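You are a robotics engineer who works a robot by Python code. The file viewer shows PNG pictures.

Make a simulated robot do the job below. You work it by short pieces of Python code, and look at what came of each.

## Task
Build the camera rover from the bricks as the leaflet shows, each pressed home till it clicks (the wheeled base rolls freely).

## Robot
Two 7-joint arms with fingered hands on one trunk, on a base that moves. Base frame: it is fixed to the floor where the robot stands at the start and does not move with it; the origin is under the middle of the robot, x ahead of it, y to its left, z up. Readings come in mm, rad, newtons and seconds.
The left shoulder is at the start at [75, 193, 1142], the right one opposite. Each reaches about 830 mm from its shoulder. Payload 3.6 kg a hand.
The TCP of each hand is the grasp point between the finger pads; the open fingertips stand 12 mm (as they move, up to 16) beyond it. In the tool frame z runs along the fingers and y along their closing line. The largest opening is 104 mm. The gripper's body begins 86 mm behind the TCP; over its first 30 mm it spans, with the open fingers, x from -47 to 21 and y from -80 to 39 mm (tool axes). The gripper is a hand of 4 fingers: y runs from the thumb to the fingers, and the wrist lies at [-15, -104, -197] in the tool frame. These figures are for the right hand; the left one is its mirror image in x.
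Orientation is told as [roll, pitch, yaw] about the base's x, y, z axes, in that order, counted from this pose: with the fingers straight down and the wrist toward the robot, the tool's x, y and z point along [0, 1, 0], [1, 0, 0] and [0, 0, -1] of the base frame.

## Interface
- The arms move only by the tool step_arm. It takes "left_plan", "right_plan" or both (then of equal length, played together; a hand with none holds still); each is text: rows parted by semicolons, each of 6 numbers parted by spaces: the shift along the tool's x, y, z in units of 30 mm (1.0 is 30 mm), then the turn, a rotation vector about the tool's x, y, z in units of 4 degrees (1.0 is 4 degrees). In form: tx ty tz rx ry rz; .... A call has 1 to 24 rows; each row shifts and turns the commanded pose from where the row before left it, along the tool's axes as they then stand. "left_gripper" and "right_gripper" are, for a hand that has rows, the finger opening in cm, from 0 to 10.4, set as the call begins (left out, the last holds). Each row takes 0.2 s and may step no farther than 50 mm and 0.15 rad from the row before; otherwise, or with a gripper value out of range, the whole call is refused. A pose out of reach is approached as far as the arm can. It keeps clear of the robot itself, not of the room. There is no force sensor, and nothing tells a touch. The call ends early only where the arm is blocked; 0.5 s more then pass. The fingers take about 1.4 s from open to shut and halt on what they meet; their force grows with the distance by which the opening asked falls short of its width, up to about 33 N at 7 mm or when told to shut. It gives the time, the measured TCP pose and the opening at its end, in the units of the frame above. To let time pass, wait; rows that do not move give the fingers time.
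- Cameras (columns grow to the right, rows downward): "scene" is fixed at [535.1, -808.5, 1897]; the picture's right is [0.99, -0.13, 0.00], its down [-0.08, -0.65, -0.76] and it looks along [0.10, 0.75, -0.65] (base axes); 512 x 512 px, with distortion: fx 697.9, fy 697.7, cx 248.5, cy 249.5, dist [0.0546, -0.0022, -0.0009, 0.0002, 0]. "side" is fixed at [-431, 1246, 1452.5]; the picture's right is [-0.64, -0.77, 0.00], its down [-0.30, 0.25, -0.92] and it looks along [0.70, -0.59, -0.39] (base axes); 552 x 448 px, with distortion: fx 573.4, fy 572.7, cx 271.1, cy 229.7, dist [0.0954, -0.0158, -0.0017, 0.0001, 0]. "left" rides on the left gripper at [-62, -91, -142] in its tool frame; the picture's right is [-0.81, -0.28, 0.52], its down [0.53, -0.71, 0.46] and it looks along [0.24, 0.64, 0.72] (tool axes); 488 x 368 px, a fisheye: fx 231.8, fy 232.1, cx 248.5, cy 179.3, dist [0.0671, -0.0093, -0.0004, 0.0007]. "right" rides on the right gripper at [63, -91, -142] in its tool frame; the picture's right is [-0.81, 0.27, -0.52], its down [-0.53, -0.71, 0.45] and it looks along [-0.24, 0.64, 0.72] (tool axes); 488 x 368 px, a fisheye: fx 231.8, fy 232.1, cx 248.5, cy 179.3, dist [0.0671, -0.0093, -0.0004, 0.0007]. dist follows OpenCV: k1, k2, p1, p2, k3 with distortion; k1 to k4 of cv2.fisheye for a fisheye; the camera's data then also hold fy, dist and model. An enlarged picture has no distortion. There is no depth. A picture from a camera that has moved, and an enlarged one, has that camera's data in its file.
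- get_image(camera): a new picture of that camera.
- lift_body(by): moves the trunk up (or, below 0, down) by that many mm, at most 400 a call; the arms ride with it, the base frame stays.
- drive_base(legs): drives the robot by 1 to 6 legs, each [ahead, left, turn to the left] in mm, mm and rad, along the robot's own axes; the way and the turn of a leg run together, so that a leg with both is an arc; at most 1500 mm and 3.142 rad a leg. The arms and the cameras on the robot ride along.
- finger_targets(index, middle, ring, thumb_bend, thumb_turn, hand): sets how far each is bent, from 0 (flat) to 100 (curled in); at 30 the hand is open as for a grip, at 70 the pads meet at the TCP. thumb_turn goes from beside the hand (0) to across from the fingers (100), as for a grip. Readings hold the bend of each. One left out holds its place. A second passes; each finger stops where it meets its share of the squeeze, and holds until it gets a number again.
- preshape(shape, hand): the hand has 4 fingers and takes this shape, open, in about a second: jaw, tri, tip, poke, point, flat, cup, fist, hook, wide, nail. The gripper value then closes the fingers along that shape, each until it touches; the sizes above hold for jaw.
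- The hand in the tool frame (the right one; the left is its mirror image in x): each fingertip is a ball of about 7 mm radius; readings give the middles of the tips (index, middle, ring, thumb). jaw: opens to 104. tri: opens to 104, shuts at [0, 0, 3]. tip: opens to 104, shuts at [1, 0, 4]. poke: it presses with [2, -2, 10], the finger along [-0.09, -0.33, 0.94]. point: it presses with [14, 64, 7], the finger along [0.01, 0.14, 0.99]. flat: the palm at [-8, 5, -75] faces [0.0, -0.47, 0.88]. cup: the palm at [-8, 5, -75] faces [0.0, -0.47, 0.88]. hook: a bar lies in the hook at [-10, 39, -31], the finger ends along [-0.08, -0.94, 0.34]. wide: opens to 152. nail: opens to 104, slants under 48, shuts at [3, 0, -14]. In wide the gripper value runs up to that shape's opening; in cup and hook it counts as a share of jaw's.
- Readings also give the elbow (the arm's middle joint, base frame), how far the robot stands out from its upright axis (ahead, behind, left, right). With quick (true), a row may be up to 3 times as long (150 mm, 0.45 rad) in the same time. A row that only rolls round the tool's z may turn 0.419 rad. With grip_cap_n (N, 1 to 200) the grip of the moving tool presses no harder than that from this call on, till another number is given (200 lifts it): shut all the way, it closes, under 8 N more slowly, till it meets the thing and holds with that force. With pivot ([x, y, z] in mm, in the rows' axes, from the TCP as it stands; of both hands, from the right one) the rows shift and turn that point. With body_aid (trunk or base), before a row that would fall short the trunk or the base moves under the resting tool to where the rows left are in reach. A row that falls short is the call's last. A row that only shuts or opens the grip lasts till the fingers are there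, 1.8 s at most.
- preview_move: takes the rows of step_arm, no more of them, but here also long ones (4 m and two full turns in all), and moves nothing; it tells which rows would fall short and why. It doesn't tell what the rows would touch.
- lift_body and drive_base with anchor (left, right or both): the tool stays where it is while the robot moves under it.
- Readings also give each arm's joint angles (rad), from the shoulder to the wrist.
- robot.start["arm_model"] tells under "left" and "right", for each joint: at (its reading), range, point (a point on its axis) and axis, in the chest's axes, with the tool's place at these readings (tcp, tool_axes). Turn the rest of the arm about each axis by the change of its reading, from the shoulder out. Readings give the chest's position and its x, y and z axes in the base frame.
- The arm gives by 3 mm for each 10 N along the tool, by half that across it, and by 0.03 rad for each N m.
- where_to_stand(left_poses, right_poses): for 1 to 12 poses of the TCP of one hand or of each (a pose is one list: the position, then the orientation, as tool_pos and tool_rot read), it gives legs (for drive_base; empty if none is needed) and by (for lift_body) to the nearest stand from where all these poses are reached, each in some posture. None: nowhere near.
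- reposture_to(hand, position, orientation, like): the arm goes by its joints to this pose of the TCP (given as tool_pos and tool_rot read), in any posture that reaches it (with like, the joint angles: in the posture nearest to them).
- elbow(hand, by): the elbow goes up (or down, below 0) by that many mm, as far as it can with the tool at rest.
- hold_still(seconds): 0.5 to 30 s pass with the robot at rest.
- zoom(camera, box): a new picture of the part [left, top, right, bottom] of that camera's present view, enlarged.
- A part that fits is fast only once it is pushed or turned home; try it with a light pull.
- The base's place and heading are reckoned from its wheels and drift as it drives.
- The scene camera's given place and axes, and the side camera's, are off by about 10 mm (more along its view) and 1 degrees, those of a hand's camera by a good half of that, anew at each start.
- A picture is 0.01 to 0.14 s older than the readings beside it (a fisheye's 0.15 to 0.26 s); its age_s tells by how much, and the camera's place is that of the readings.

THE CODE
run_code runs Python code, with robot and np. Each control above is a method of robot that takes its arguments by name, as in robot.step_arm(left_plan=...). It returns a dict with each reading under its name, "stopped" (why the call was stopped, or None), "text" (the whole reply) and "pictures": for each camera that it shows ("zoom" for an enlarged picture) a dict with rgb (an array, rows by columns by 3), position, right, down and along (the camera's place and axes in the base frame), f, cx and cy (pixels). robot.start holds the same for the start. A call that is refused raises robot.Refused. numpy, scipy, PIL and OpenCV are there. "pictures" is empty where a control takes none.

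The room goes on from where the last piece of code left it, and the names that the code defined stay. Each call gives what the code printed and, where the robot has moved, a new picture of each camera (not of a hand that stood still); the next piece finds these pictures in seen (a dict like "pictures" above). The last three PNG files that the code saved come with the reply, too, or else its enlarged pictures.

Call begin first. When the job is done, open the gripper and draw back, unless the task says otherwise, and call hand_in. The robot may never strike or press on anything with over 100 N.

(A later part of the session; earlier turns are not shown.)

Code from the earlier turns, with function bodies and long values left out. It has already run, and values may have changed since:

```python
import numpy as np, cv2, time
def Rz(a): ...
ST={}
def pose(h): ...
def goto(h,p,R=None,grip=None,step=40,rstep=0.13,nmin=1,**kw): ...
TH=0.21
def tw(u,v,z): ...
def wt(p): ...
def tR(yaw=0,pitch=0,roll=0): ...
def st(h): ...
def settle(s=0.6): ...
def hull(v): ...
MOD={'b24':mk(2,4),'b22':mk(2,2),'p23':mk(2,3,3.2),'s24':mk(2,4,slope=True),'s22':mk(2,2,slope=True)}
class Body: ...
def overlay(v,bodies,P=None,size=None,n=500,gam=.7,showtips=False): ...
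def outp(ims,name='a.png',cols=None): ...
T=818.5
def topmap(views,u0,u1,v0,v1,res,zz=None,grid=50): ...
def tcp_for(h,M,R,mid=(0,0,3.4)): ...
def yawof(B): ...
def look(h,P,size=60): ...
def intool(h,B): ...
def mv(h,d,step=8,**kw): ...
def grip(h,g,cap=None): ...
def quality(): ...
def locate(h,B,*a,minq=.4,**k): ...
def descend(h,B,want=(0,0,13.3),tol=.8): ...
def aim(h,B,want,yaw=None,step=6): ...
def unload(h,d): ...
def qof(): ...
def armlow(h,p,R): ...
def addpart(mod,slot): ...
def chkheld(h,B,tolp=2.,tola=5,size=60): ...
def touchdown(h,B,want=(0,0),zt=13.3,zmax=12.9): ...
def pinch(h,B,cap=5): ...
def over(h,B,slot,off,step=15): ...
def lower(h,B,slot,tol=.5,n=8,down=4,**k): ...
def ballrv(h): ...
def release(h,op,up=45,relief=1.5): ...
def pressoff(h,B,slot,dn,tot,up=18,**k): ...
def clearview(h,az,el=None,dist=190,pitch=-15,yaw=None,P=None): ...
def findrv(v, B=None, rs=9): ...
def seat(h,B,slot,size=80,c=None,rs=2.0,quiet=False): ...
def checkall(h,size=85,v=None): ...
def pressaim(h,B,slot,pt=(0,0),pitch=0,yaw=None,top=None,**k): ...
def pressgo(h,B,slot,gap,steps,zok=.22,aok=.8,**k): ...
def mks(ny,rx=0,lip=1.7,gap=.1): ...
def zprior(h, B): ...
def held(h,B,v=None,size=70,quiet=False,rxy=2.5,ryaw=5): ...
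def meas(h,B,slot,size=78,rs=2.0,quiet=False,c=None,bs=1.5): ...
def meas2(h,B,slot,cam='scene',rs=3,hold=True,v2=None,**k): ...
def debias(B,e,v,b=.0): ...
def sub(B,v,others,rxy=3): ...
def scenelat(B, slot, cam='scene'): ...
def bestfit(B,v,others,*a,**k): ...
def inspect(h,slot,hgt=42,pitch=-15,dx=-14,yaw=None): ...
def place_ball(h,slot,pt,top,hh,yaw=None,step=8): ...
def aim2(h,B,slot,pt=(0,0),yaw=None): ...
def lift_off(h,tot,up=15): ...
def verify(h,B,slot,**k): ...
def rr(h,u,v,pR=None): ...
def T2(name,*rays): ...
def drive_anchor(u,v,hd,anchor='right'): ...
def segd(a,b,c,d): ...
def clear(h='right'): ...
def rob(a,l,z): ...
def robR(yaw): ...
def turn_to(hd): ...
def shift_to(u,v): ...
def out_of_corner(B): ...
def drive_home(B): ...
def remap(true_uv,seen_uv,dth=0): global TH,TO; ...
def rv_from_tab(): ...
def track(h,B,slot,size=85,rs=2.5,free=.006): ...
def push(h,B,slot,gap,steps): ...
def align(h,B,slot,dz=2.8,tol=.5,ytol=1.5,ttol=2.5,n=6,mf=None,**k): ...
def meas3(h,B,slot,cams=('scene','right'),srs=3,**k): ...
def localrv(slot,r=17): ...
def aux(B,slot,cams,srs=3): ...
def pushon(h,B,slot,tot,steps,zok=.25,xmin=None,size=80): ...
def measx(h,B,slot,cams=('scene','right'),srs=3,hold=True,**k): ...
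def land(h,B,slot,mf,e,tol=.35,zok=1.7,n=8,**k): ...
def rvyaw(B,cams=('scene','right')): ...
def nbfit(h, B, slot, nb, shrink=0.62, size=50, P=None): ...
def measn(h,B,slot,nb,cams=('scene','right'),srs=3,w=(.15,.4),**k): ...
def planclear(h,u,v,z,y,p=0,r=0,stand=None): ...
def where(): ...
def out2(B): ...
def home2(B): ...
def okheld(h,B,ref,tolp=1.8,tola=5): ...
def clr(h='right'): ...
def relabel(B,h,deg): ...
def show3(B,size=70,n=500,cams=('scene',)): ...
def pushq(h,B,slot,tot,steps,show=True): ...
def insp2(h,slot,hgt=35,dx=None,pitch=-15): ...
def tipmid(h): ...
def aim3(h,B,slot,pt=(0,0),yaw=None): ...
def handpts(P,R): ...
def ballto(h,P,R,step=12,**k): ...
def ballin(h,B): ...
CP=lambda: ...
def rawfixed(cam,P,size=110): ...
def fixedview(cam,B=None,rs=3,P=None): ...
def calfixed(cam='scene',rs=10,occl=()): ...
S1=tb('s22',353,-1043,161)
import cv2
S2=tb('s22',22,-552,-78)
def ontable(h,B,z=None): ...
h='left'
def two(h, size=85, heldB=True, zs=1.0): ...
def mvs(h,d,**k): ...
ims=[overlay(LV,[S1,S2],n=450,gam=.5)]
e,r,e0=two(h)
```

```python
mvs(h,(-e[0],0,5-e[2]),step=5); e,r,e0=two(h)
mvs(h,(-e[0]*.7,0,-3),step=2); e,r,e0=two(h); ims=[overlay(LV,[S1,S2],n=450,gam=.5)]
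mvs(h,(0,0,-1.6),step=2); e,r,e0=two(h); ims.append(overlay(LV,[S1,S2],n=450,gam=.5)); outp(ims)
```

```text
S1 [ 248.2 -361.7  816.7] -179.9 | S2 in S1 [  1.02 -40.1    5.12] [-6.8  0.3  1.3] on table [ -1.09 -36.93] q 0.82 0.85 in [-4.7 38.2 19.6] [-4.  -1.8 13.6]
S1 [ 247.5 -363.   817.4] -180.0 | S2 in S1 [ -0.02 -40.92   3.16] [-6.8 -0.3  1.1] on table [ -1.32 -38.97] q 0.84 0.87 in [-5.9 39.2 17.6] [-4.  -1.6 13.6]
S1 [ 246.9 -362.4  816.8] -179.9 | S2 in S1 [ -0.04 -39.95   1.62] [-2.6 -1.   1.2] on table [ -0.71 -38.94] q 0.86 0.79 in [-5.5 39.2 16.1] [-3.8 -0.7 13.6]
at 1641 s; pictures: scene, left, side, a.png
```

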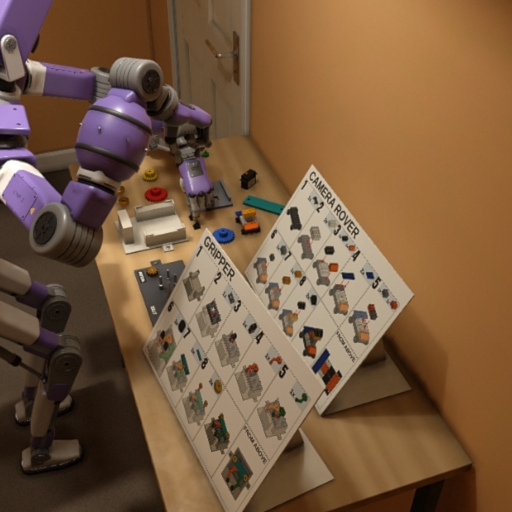

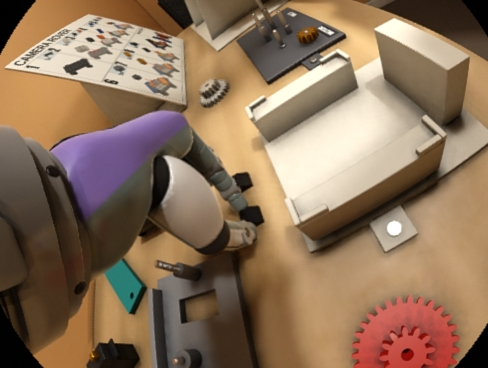

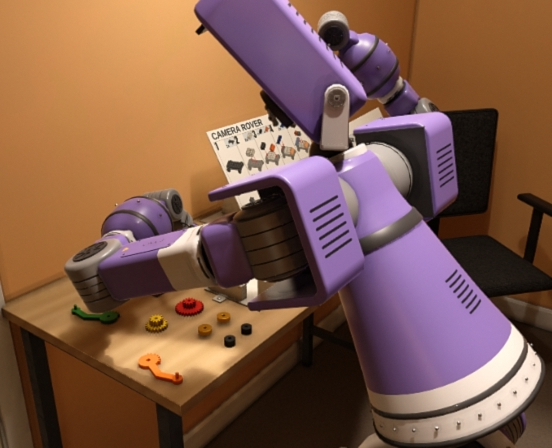

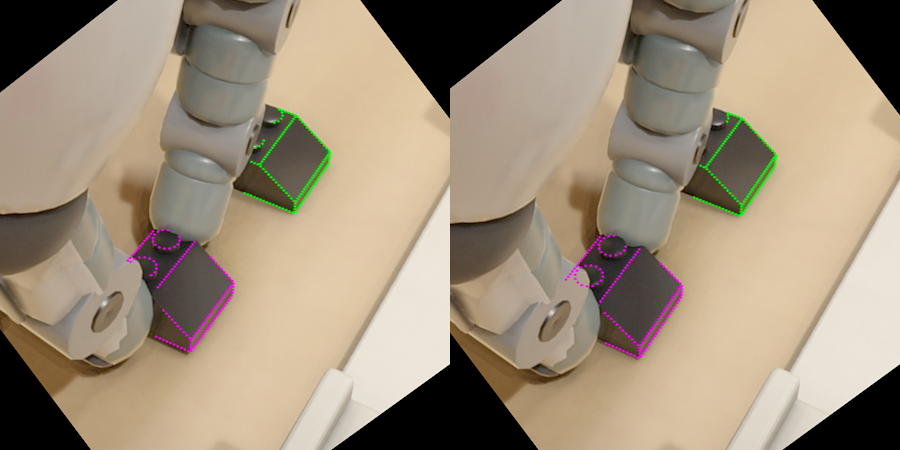

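```python
grip(h,26); S2.zin=None; ontable(h,S1,817.2); ontable(h,S2,817.2); e,r,e0=two(h,heldB=False); ims=[overlay(LV,[S1,S2],n=450,gam=.5)]
mv(h,(0,0,4),step=2); e,r,e0=two(h,heldB=False); ims.append(overlay(LV,[S1,S2],n=450,gam=.5)); outp(ims)
```

```text
opening 26.7 tips [-0.4, 20.0, 4.5] [0.3, -21.8, 3.3]
S1 [ 246.7 -361.9  817.1] -179.9 | S2 in S1 [ -0.45 -38.99   0.58] [ 0.  -0.   1.4] on table [ -0.69 -38.63] q 0.84 0.88 in [-5.7 38.9 15.4] [-3.7 -0.  14.1]
S1 [ 247.3 -361.9  817. ] -179.5 | S2 in S1 [ -0.82 -38.66   0.29] [ 0.  -0.   0.9] on table [ -0.94 -38.48] q 0.84 0.93 in [-6.2 38.8 18.9] [-4.1  0.2 17.8]
at 1645 s; pictures: scene, left, side, a.png
```

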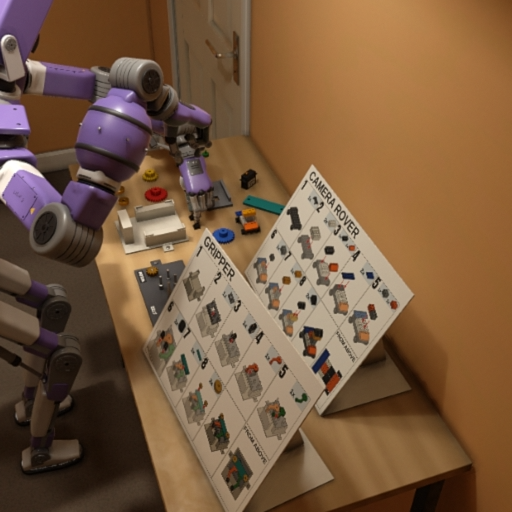

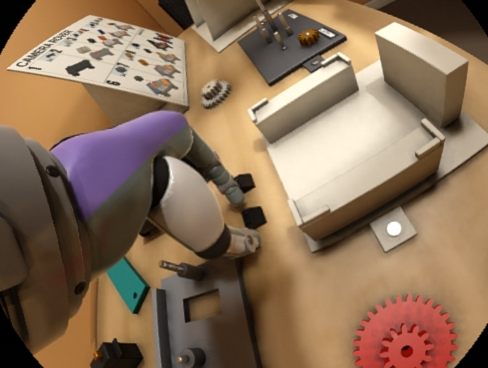

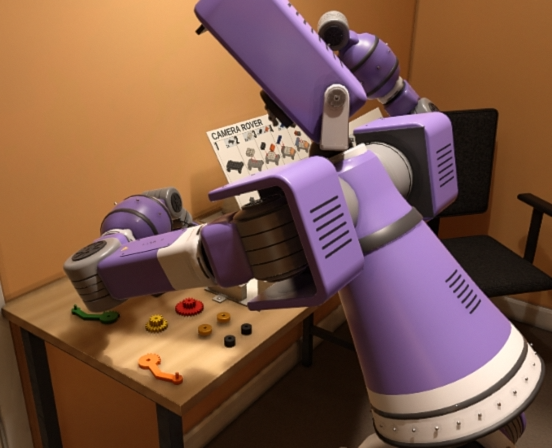

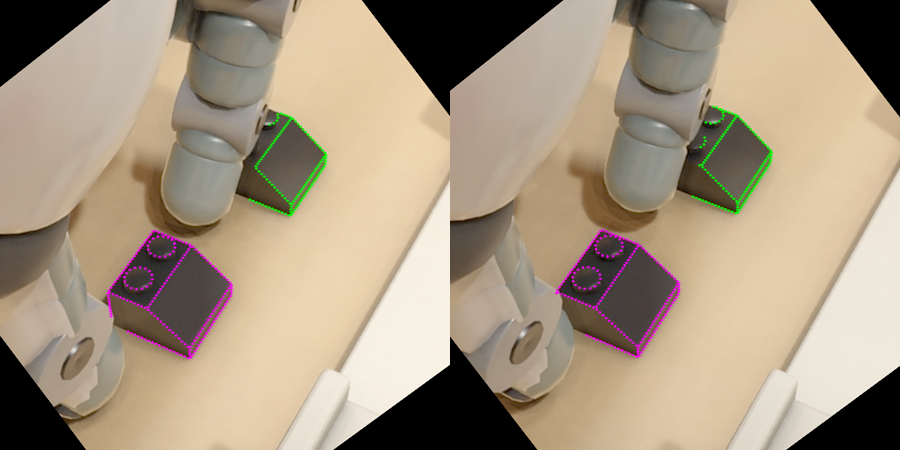

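```python
mv(h,(0,0,12),step=4); grip(h,68)
def pairmid(): return (S1.p+S2.p)/2
def pairin(h): return (intool(h,S1)+intool(h,S2))/2
def aimpair(h,want,step=5):
    p,R=pose(h); mv(h,Rz(-TH)@(R@(pairin(h)-np.array(want,float))),step=step)
ax=S1.p-S2.p; yw=np.degrees(np.arctan2(ax[1],ax[0])-TH); print('axis',yw); R=tR(yw*.5+(-89)*.5)
goto(h,tcp_for(h,pairmid()+[0,0,26],R,(-2.3,0,3.4)),R,step=8); settle(); e,r,e0=two(h,heldB=False,size=95); print(pairin(h),ST['left_fingertips'])
aimpair(h,(-2.3,0,19)); e,r,e0=two(h,heldB=False,size=95); print(pairin(h))
outp([overlay(LV,[S1,S2],n=600,gam=.5,showtips=True)])
```

```text
opening 70.6 tips [0.3, 40.6, 3.8] [0.5, -43.4, 3.2]
axis -90.69256703710931
S1 [ 247.  -361.   818.1] -179.7 | S2 in S1 [ -0.74 -38.67   0.23] [ 0.  -0.   1.1] on table [ -0.81 -38.57] q 0.88 0.89 in [-3.6 18.2 30.4] [ -3.2 -20.4  30.1]
[-3.41 -1.11 30.29] [[0.3, 40.6, 3.8], [7.7, -3.9, -46.0], [24.8, -6.6, -54.6], [0.5, -43.4, 3.2]]
S1 [ 246.5 -361.4  817.7] -179.7 | S2 in S1 [ -0.64 -38.79   0.43] [ 0. -0.  1.] on table [ -0.8  -38.58] q 0.86 0.83 in [-1.5 19.3 19.5] [ -1.2 -19.5  19. ]
[-1.37 -0.14 19.23]
at 1650 s; pictures: scene, left, side, a.png
```

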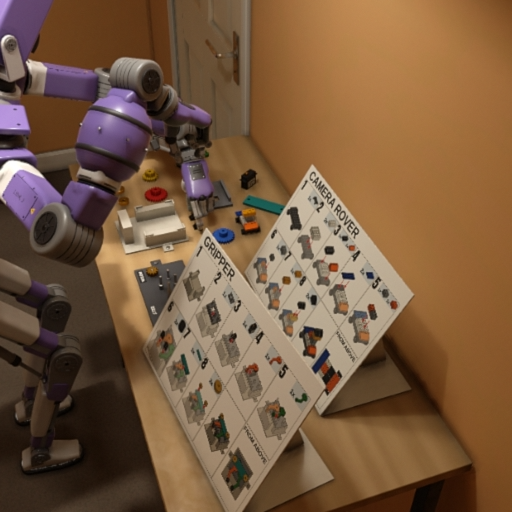

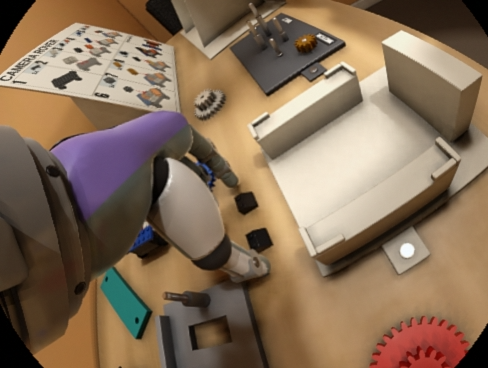

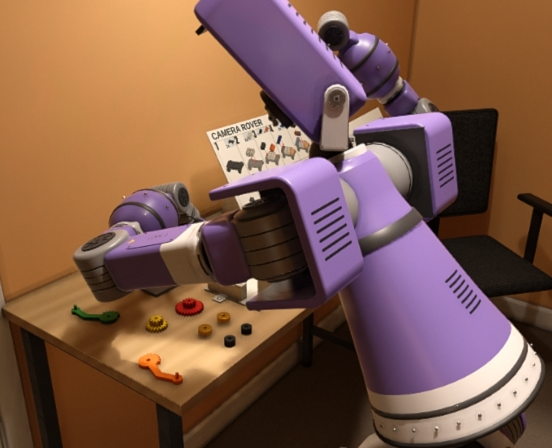

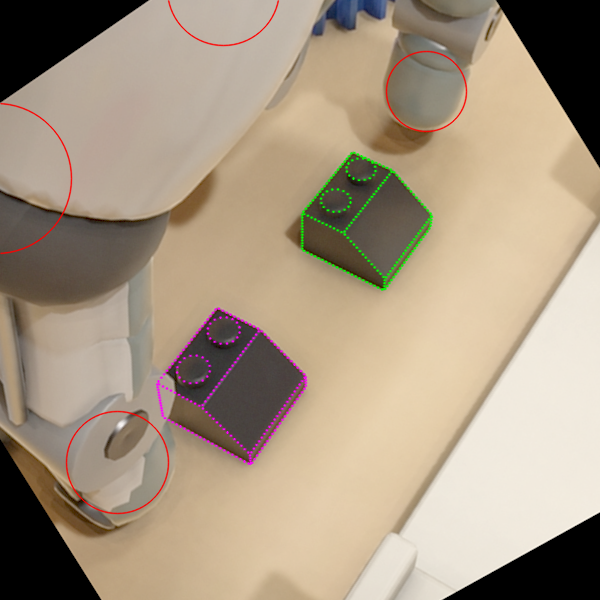

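```python
aimpair(h,(-1.8,-.5,14.6),step=2.5); e,r,e0=two(h,heldB=False,size=95); print(pairin(h)); ims=[]
for g in (60,54,49):
    grip(h,g,2)
    # predicted: each slope rides on its finger
    t=np.array(ST['left_fingertips']); p,R=pose(h)
    for Bx,k,sg in((S1,0,1),(S2,3,-1)):
        y=intool(h,Bx)[1]; lim=t[k][1]-sg*14.3
        if sg*y>sg*lim: Bx.p=Bx.p+R[:,1]*(lim-y)
    e,r,e0=two(h,heldB=False,size=95); ims.append(overlay(LV,[S1,S2],n=420,gam=.5))
outp(ims)
```

```text
S1 [ 247.4 -360.5  817.6] -179.8 | S2 in S1 [ -0.66 -38.71   0.21] [ 0.  -0.   1.2] on table [ -0.74 -38.6 ] q 0.87 0.87 in [-2.8 19.2 13.9] [ -2.4 -19.5  13.6]
[-2.6  -0.18 13.75]
 opening 61.6 tips [-0.6, 37.0, 4.2] [-0.2, -37.9, 3.4]
S1 [ 247.3 -360.4  817.8] -179.9 | S2 in S1 [ -0.67 -38.64   0.07] [ 0.  -0.   1.1] on table [ -0.7 -38.6] q 0.88 0.82 in [-2.9 19.1 13.7] [ -2.5 -19.5  13.5]
 opening 53.2 tips [0.2, 33.8, 4.5] [-0.4, -35.0, 2.4]
S1 [ 247.3 -360.3  817.7] -179.7 | S2 in S1 [ -0.68 -37.37   0.3 ] [ 0.  -0.   0.4] on table [ -0.8  -37.21] q 0.88 0.85 in [-2.8 19.  13.8] [ -2.5 -18.4  13.4]
 opening 49.2 tips [0.1, 31.7, 4.2] [0.3, -32.0, 3.2]
S1 [ 247.1 -358.   817.9] -178.5 | S2 in S1 [ -1.22 -32.68   0.23] [ 0. -0. -2.] on table [ -1.3  -32.56] q 0.88 0.87 in [-3.  16.7 13.7] [ -2.8 -16.   13.3]
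at 1656 s; pictures: scene, left, side, a.png
```

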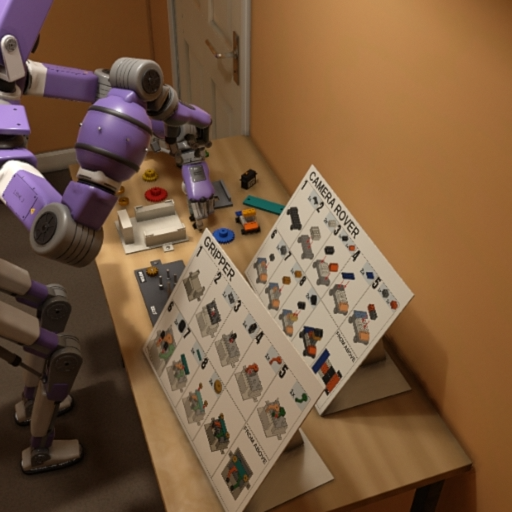

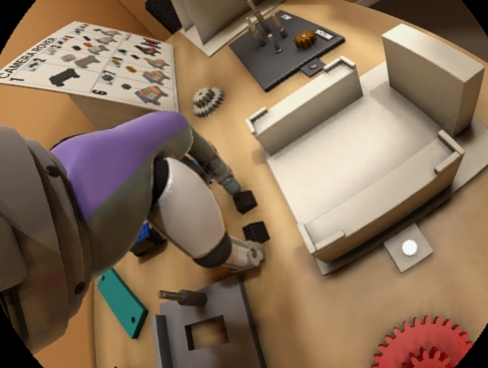

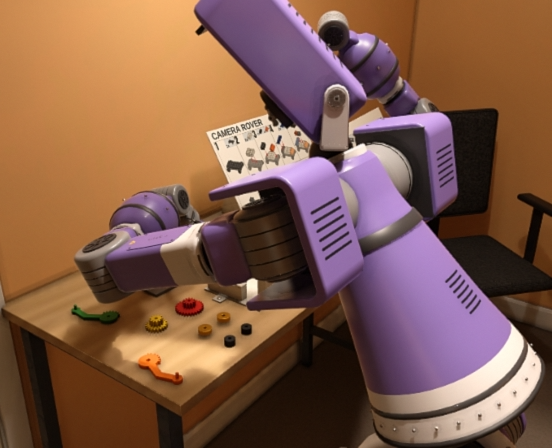

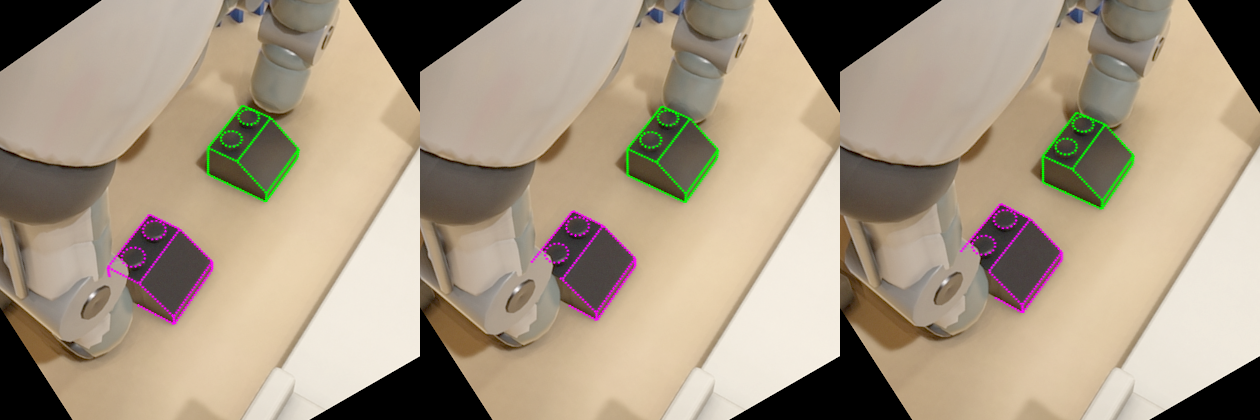

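```python
def closeto(h,g,cap=2):
    grip(h,g,cap); t=np.array(ST[h+'_fingertips']); p,R=pose(h)
    for Bx,k,sg in((S1,0,1),(S2,3,-1)):
        y=intool(h,Bx)[1]; lim=max(7.9,sg*t[k][1]-15)*sg
        if sg*y>sg*lim: Bx.p=Bx.p+R[:,1]*(lim-y)
    return two(h,heldB=False,size=80)
ims=[]
for g in (44,39,34):
    e,r,e0=closeto(h,g); ims.append(overlay(LV,[S1,S2],n=420,gam=.5))
    if abs(r[2])>14: break
outp(ims)
```

```text
opening 44.2 tips [0.2, 29.3, 3.8] [-0.5, -30.5, 2.8]
S1 [ 246.9 -355.2  818. ] -177.0 | S2 in S1 [ -1.76 -26.83   0.13] [ 0.  -0.  -4.8] on table [ -1.81 -26.76] q 0.90 0.88 in [-3.3 14.  13.6] [ -3.  -12.9  13.4]
 opening 39.1 tips [-0.5, 27.3, 3.7] [-0.2, -27.4, 2.9]
S1 [ 246.4 -352.6  818.4] -175.8 | S2 in S1 [ -2.1  -21.69  -0.26] [ 0.  -0.  -7.2] on table [ -2.01 -21.84] q 0.87 0.88 in [-3.8 11.3 13.1] [ -3.4 -10.5  13.3]
 opening 34.0 tips [-0.1, 24.5, 4.3] [0.2, -25.4, 2.5]
S1 [ 246.2 -350.2  818.6] -175.1 | S2 in S1 [ -1.95 -16.54  -0.6 ] [ 0.  -0.  -8.5] on table [ -1.75 -16.9 ] q 0.87 0.87 in [-4.   9.  12.9] [-3.5 -7.7 13.5]
at 1660 s; pictures: scene, left, side, a.png
```

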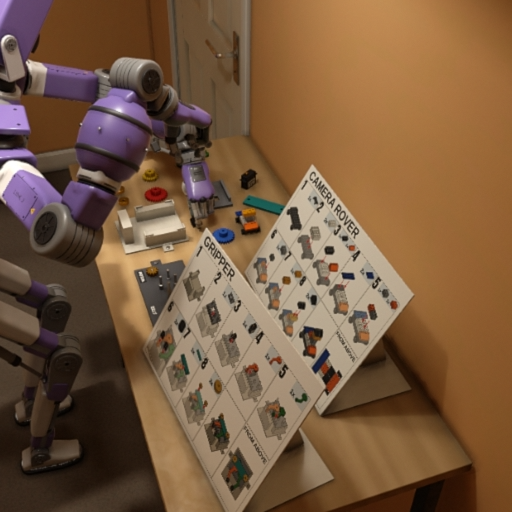

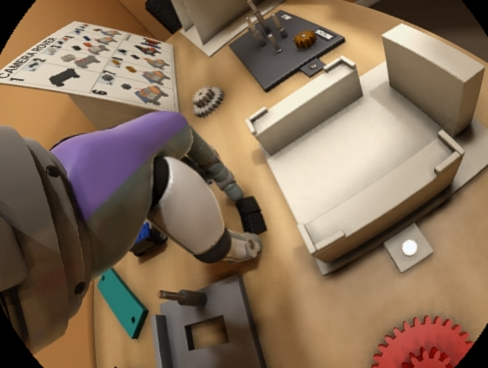

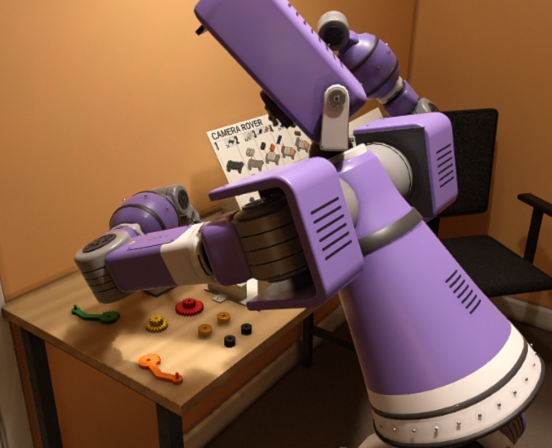

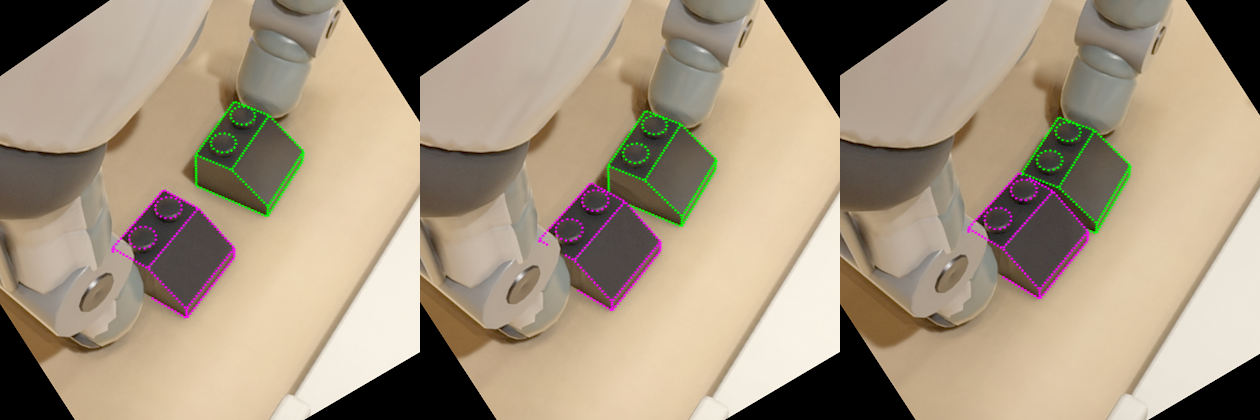

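```python
grip(h,0,2); ym=yawof(S1)-4.25
for Bx in(S1,S2): Bx.R=Rz(TH+np.radians(ym))
m_=pairmid(); S1.p=m_+S1.R[:,1]*7.9; S2.p=m_-S1.R[:,1]*7.9
e,r,e0=two(h,heldB=False,size=60); st(h)
outp([overlay(LV,[S1,S2],n=600,gam=.5),LV.virt(pairmid()+[0,0,4],45,600,.5).rgb])
```

```text
opening 29.0 tips [0.6, 21.2, 3.6] [-0.1, -22.6, 2.7]
S1 [ 246.7 -349.   819. ] -179.4 | S2 in S1 [ -0.87 -15.69  -0.61] [ 0.   0.  -0.2] on table [ -0.63 -16.05] q 0.76 0.88 in [-3.5  7.7 12.5] [-2.9 -8.  13.1]
left tab [ 251.91 -341.66  832.5 ] ypr [-90.25  -0.23   0.06] open 29.0 elb [ 133.58   21.43 1024.  ] q [1.714, 0.225, -1.381, 1.457, 1.457, -1.028, -0.463]
at 1666 s; pictures: scene, left, side, a.png
```

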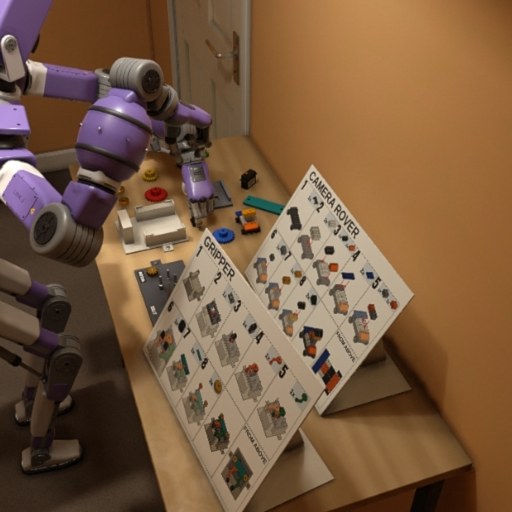

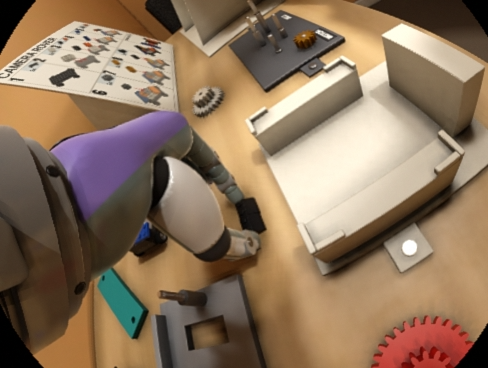

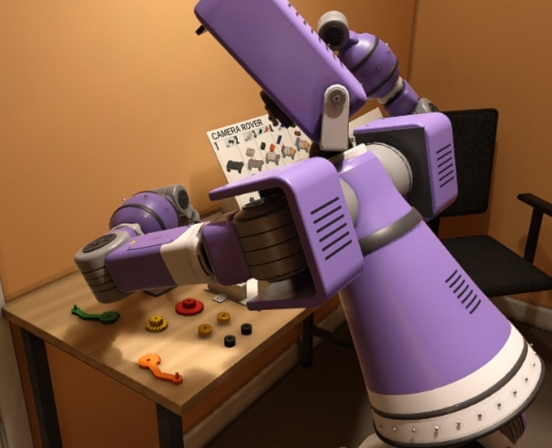

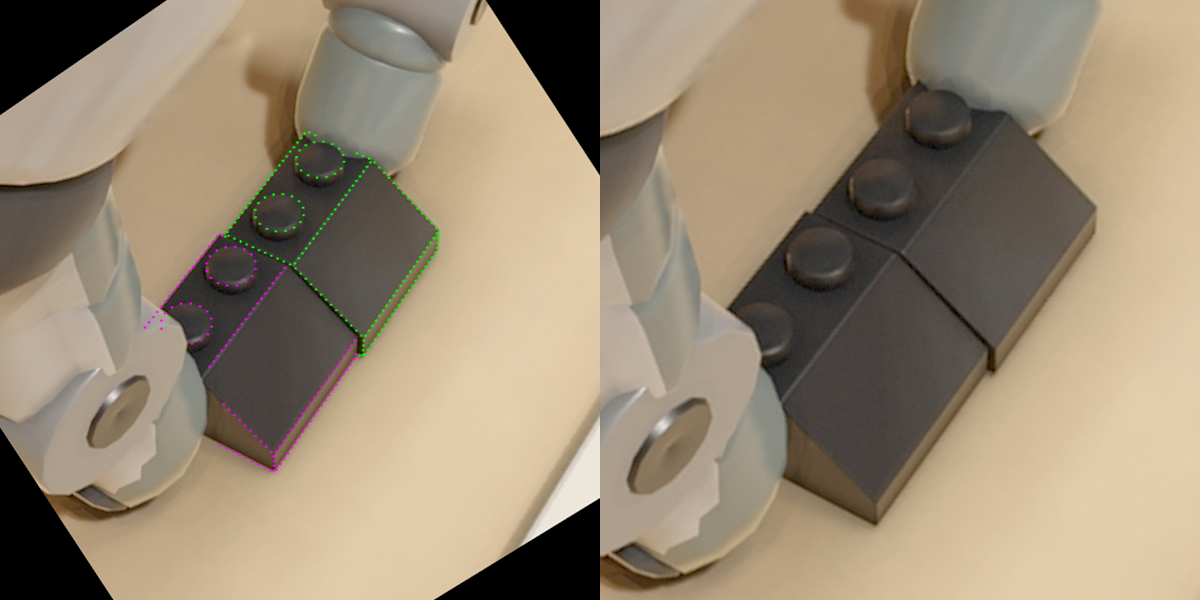

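```python
def carry2(h,d,step=3):
    p0,R0_=pose(h); rels=[(R0_.T@(Bx.p-p0),R0_.T@Bx.R) for Bx in(S1,S2)]; mv(h,d,step=step); p,R=pose(h)
    for Bx,(a,b) in zip((S1,S2),rels): Bx.p=p+R@a; Bx.R=R@b
carry2(h,(0,0,.8)); carry2(h,(-17,2,0)); e,r,e0=two(h,heldB=False,size=70,zs=2)
v=look(h,pairmid()+[-8,0,0],110)
outp([overlay(LV,[S1,S2],n=600,gam=.5),cv2.resize(topmap([v],190,250,-375,-315,0.1,T+4,10),(600,600))])
```

```text
S1 [ 228.6 -346.6  819.7] -178.7 | S2 in S1 [ -1.3  -15.29  -1.04] [-0.   0.  -1.8] on table [ -0.91 -15.89] q 0.69 0.81 in [-3.6  7.5 12.7] [-2.7 -7.8 13.8]
at 1674 s; pictures: scene, left, side, a.png
```

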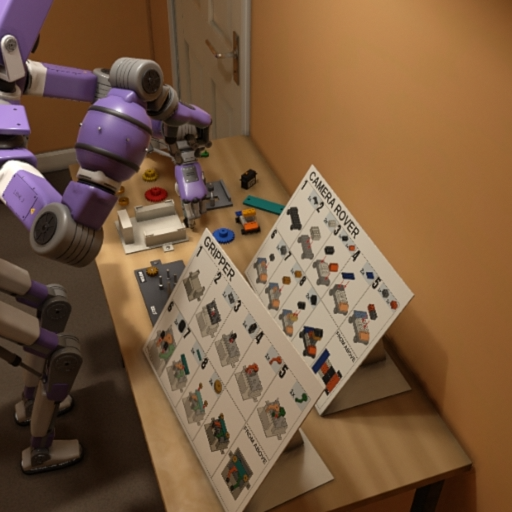

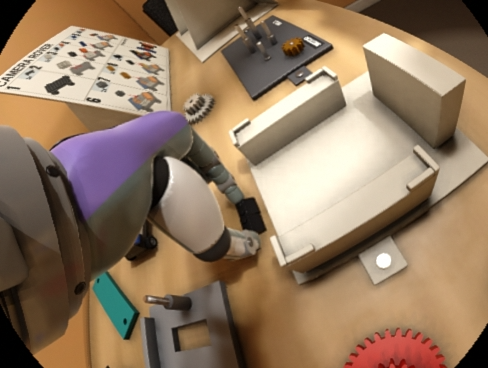

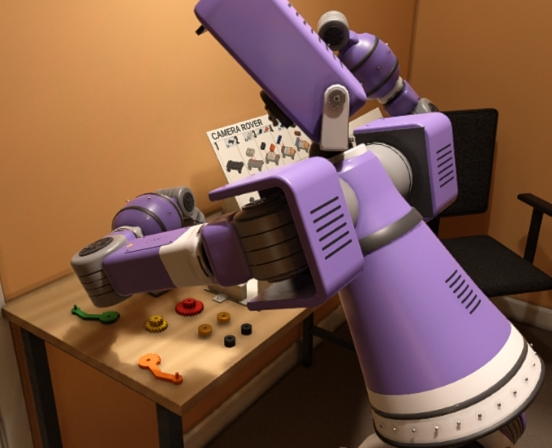

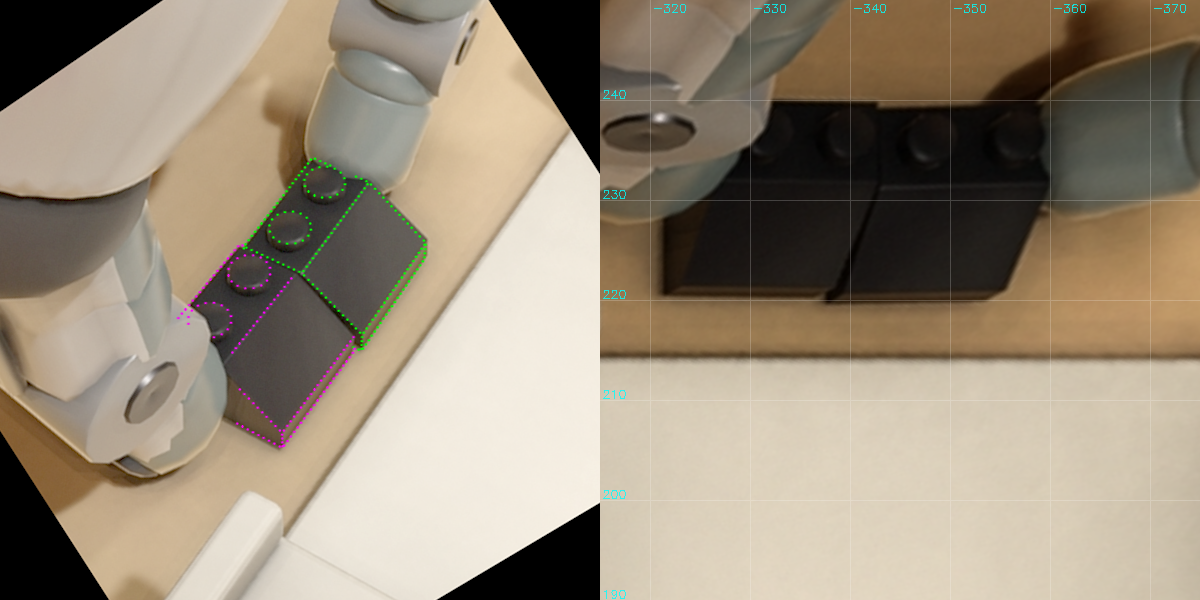

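```python
ims=[]
def tm(v,z=4,u0=205,u1=245,v0=-362,v1=-318): return topmap([v],u0,u1,v0,v1,0.1,T+z,10)
for d in (4,2,1.5):
    carry2(h,(-d,0,0),step=1.5); v=look(h,pairmid(),60); ims.append(v.virt(pairmid()+[0,0,4],48,440,.5).rgb); ims.append(cv2.resize(tm(v),(484,440))[:,:440]); print(wt(pose(h)[0]),ST['left_fingertips'][0],ST['left_fingertips'][3])
outp(ims[0::2]+ims[1::2],cols=3)
```

```text
[ 228.62 -341.41  834.2 ] [0.6, 21.2, 3.6] [-0.1, -22.6, 2.7]
[ 228.02 -339.91  833.7 ] [0.6, 21.2, 3.6] [-0.1, -22.6, 2.7]
[ 226.15 -339.54  833.3 ] [0.6, 21.2, 3.6] [0.4, -22.6, 3.3]
at 1681 s; pictures: scene, left, side, a.png
```

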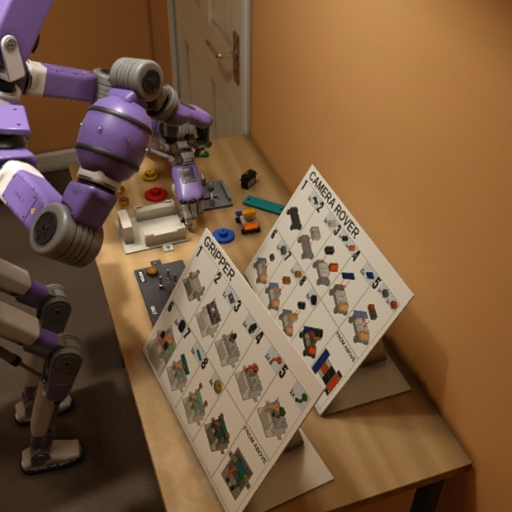

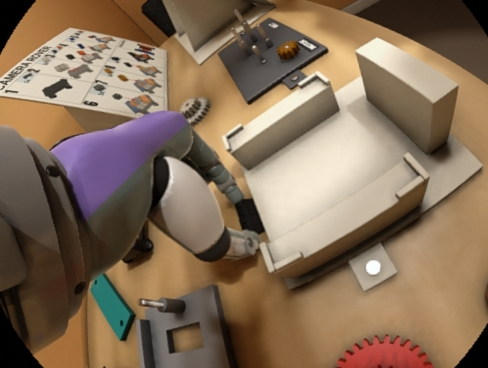

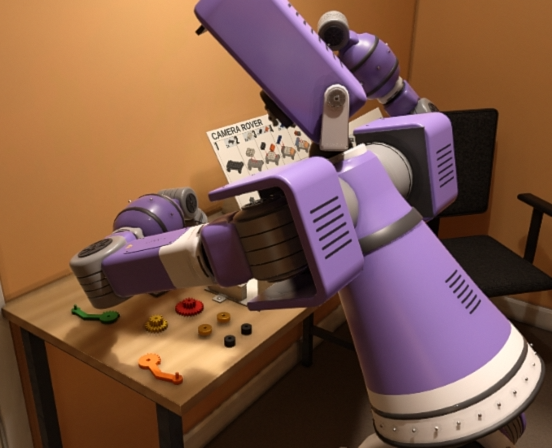

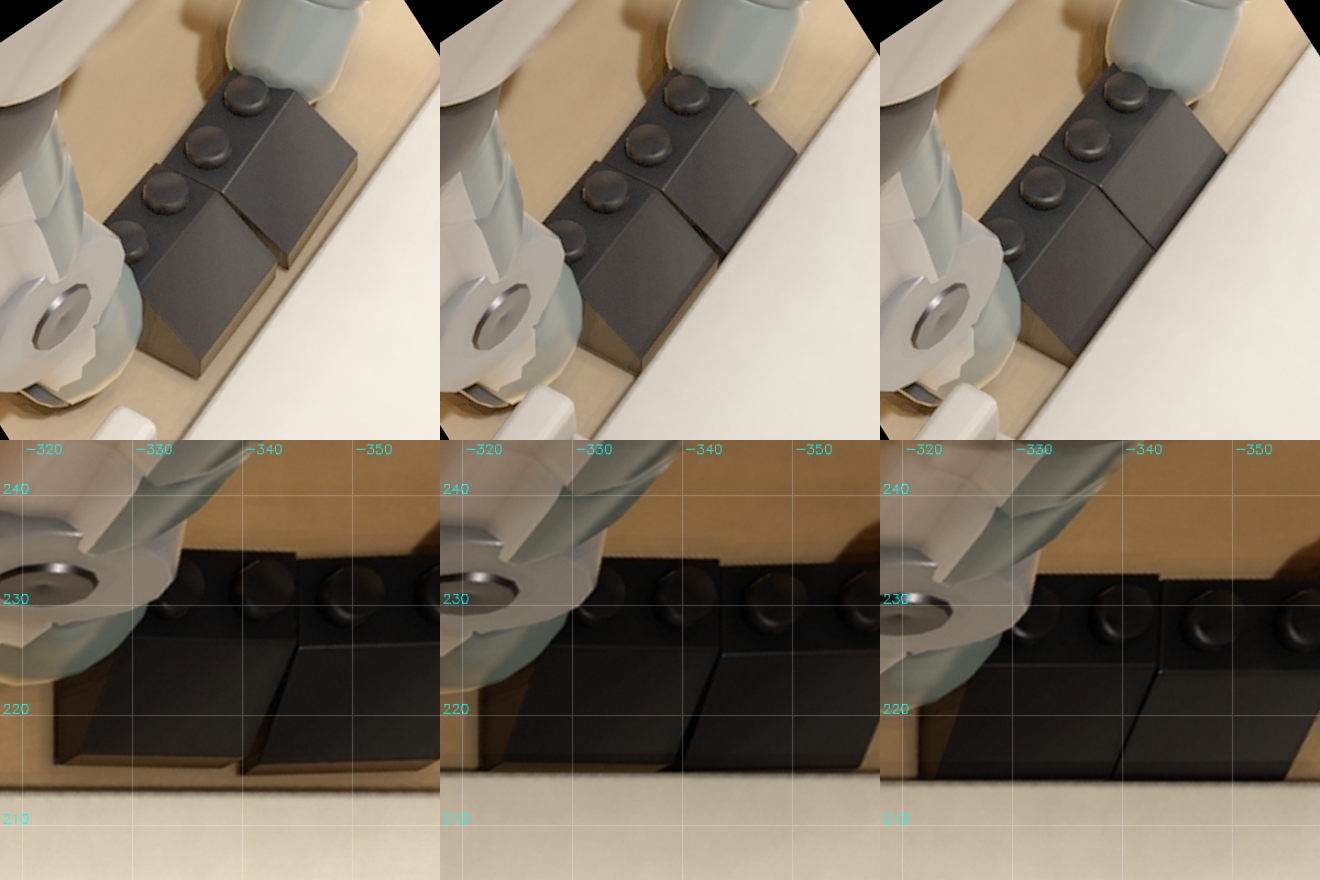

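```python
ims=[]
for d in (1,.8):
    carry2(h,(-d,0,0),step=1.5); v=look(h,pairmid(),50); ims.append(v.virt(pairmid()+[0,0,4],44,520,.5).rgb); ims.append(cv2.resize(tm(v,9.6,210,240,-355,-325),(520,520))); print(wt(pose(h)[0]),ST['left_fingertips'][0],ST['left_fingertips'][3])
ims=[(255*(i/255.)**g_).astype(np.uint8) for i,g_ in zip(ims,(1,.5,1,.5))]
outp(ims[0::2]+ims[1::2],cols=2)
```

```text
[ 226.24 -341.07  833.8 ] [0.6, 21.2, 3.6] [0.9, -23.2, 2.9]
[ 224.05 -340.15  832.6 ] [0.6, 21.2, 3.6] [0.0, -21.9, 3.1]
at 1688 s; pictures: scene, side, a.png
```

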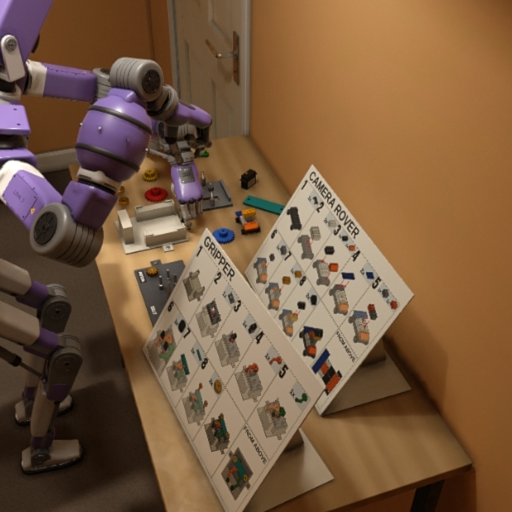

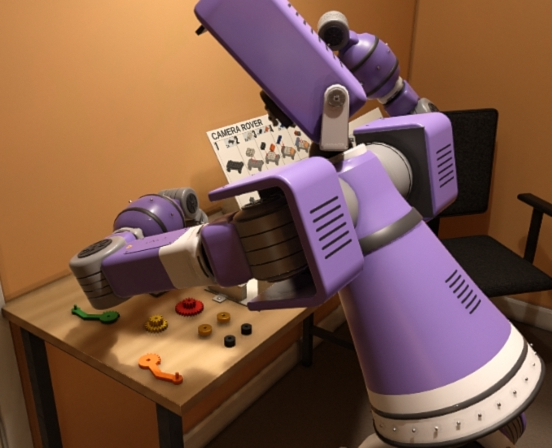

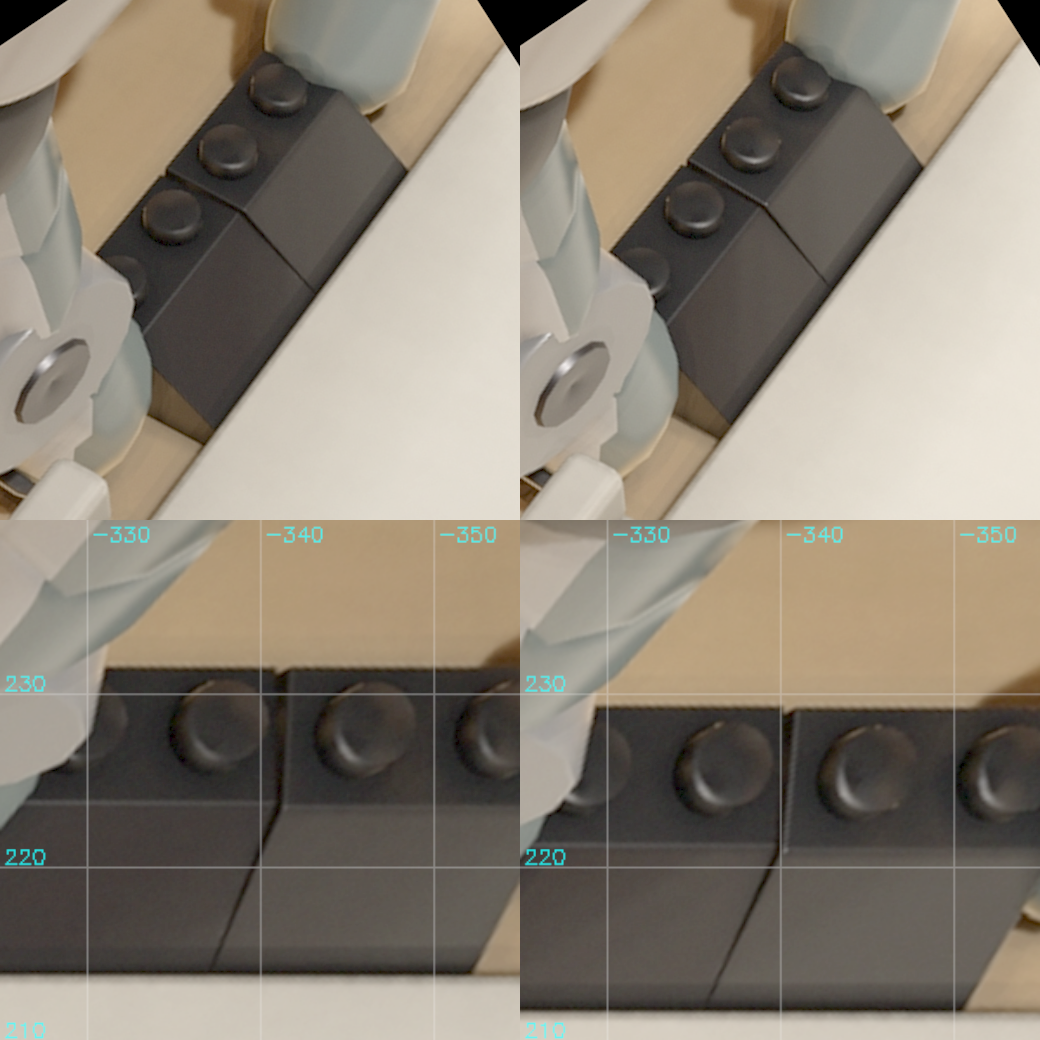

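```python
carry2(h,(1.5,0,0),step=1.5); v=look(h,pairmid(),50); ims=[v.virt(pairmid()+[0,0,4],44,520,.5).rgb]
grip(h,42); m_=pairmid(); m_=tw(222.3,wt(m_)[1],817.5)
for Bx in(S1,S2): Bx.R=Rz(TH+np.radians(180))
S1.p=m_+S1.R[:,1]*7.9; S2.p=m_-S1.R[:,1]*7.9
v=look(h,pairmid(),50); ims.append(v.virt(pairmid()+[0,0,4],44,520,.5).rgb); ims.append((255*(cv2.resize(tm(v,9.6,210,240,-355,-325),(520,520))/255.)**.5).astype(np.uint8))
outp(ims,cols=3)
```

```text
opening 39.9 tips [0.4, 27.9, 4.2] [0.0, -28.6, 3.5]
at 1693 s; pictures: scene, left, side, a.png
```

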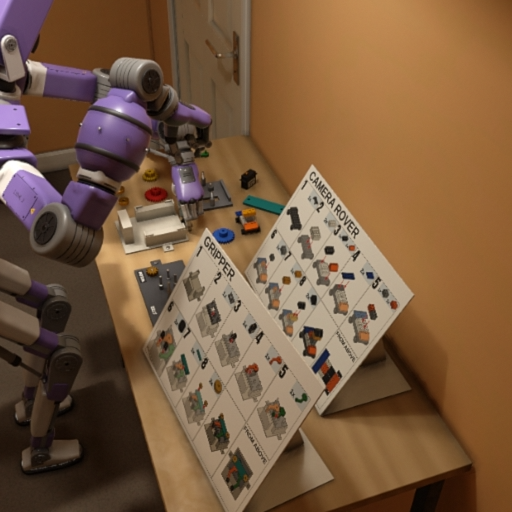

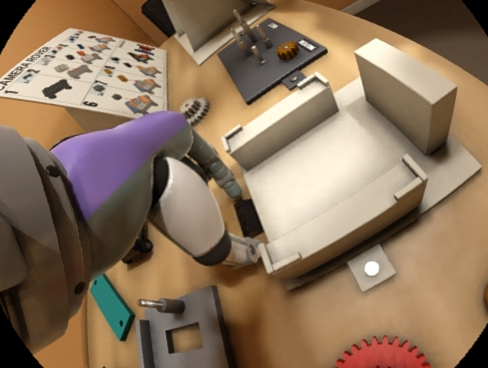

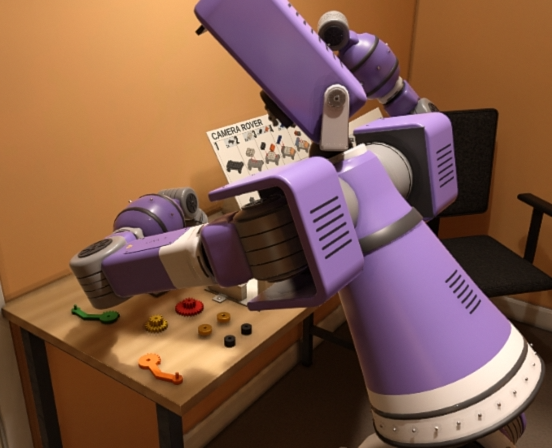

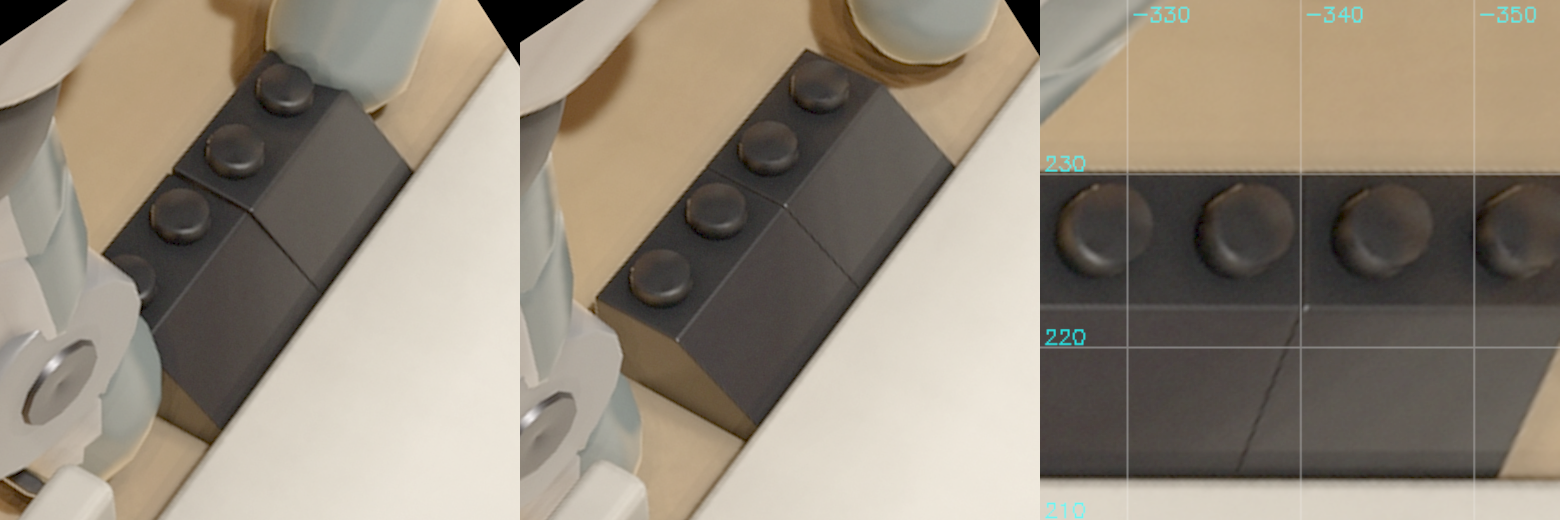

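```python
print(MOD.keys())
def mkpair(b=15.8):
    a=7.9; v=[(x,y,z) for y in(-b,b) for x,z in[(-a,0),(a,0),(a,3.2),(-.15,9.6),(-a,9.6)]]
    E,ed=hull(v); d=dict(MOD['s22']); d.update(hulls=[E],edges=ed,studs=np.array([(-4,y,9.6) for y in(-11.9,-3.9,3.9,11.9)],float),b=b); return d
MOD['pair']=mkpair(); print({k:(v_ if k not in('hulls','edges') else '..') for k,v_ in MOD['s22'].items()})
PR=Body('pair',pairmid(),S1.R,(20,20,1.5,.002,.002,.3)); B=PR
v=locate(h,B,rxy=2.5,ryaw=2.5,minq=.3); print(B.desc(),intool(h,B),ST['left_fingertips'][0],ST['left_fingertips'][3]); st(h)
outp([overlay(v,[B],n=700,gam=.5,showtips=True)])
```

```text
dict_keys(['b24', 'b22', 'p23', 's24', 's22', 'base'])
{'hulls': '..', 'edges': '..', 'studs': array([[-4. , -4. ,  9.6],
       [-4. ,  4. ,  9.6]]), 'H': 9.6, 'a': 7.9, 'b': 7.9}
 fit: ['l/0: 219 of 326']
tab [ 222.9  -340.82  817.16] yaw 179.69 pitch 0.01 roll 0.12 [-0.79  1.16 15.54] [0.4, 27.9, 4.2] [0.0, -28.6, 3.5]
left tab [ 225.38 -340.04  833.7 ] ypr [-90.19  -0.11   0.06] open 39.9 elb [ 129.2    30.43 1025.  ] q [1.698, 0.262, -1.395, 1.581, 1.4, -1.023, -0.361]
at 1693 s; pictures: a.png
```

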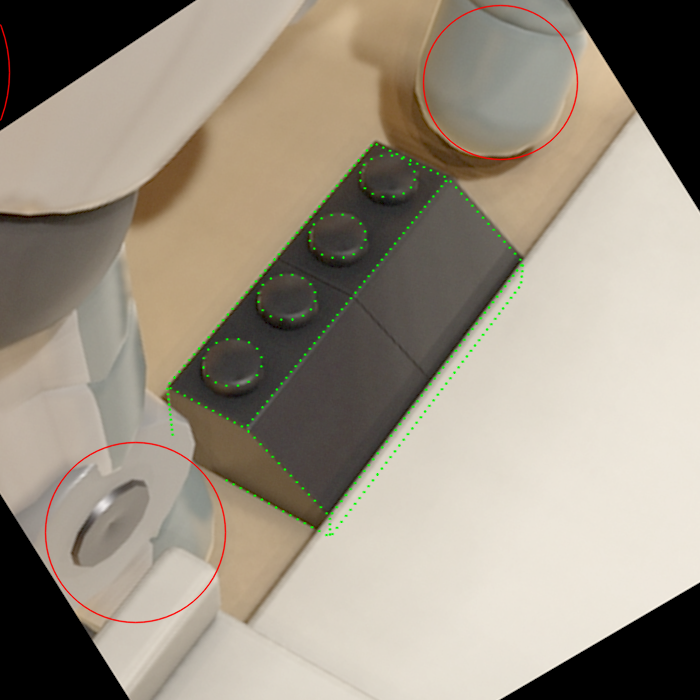

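```python
v=descend(h,B,(-2.7,0,14.2),tol=.6); print(intool(h,B))
for i in range(2):
    if intool(h,B)[2]<13.3: break
    mv(h,(0,0,-.9)); v=locate(h,B,rxy=2,ryaw=0,quiet=True,minq=.3); print(' down',intool(h,B),ST['left_fingertips'][0],ST['left_fingertips'][3])
ims=[overlay(v,[B],n=520,gam=.5,showtips=True)]; outp(ims); st(h)
```

```text
intool [-3.    0.12 14.98]
 intool [-2.65 -0.9  14.75]
 intool [-2.89  0.04 13.9 ]
[-2.89  0.04 13.9 ]
 down [-2.83  0.02 13.55] [-0.6, 28.4, 2.3] [0.0, -28.6, 3.5]
 down [-2.89  0.35 13.47] [-0.6, 28.4, 2.3] [0.0, -28.6, 3.5]
left tab [ 227.56 -341.76  832.7 ] ypr [-90.19   0.     0.06] open 43.2 elb [ 130.02   27.69 1022.6 ] q [1.698, 0.257, -1.395, 1.567, 1.401, -1.023, -0.37]
at 1698 s; pictures: scene, left, side, a.png
```

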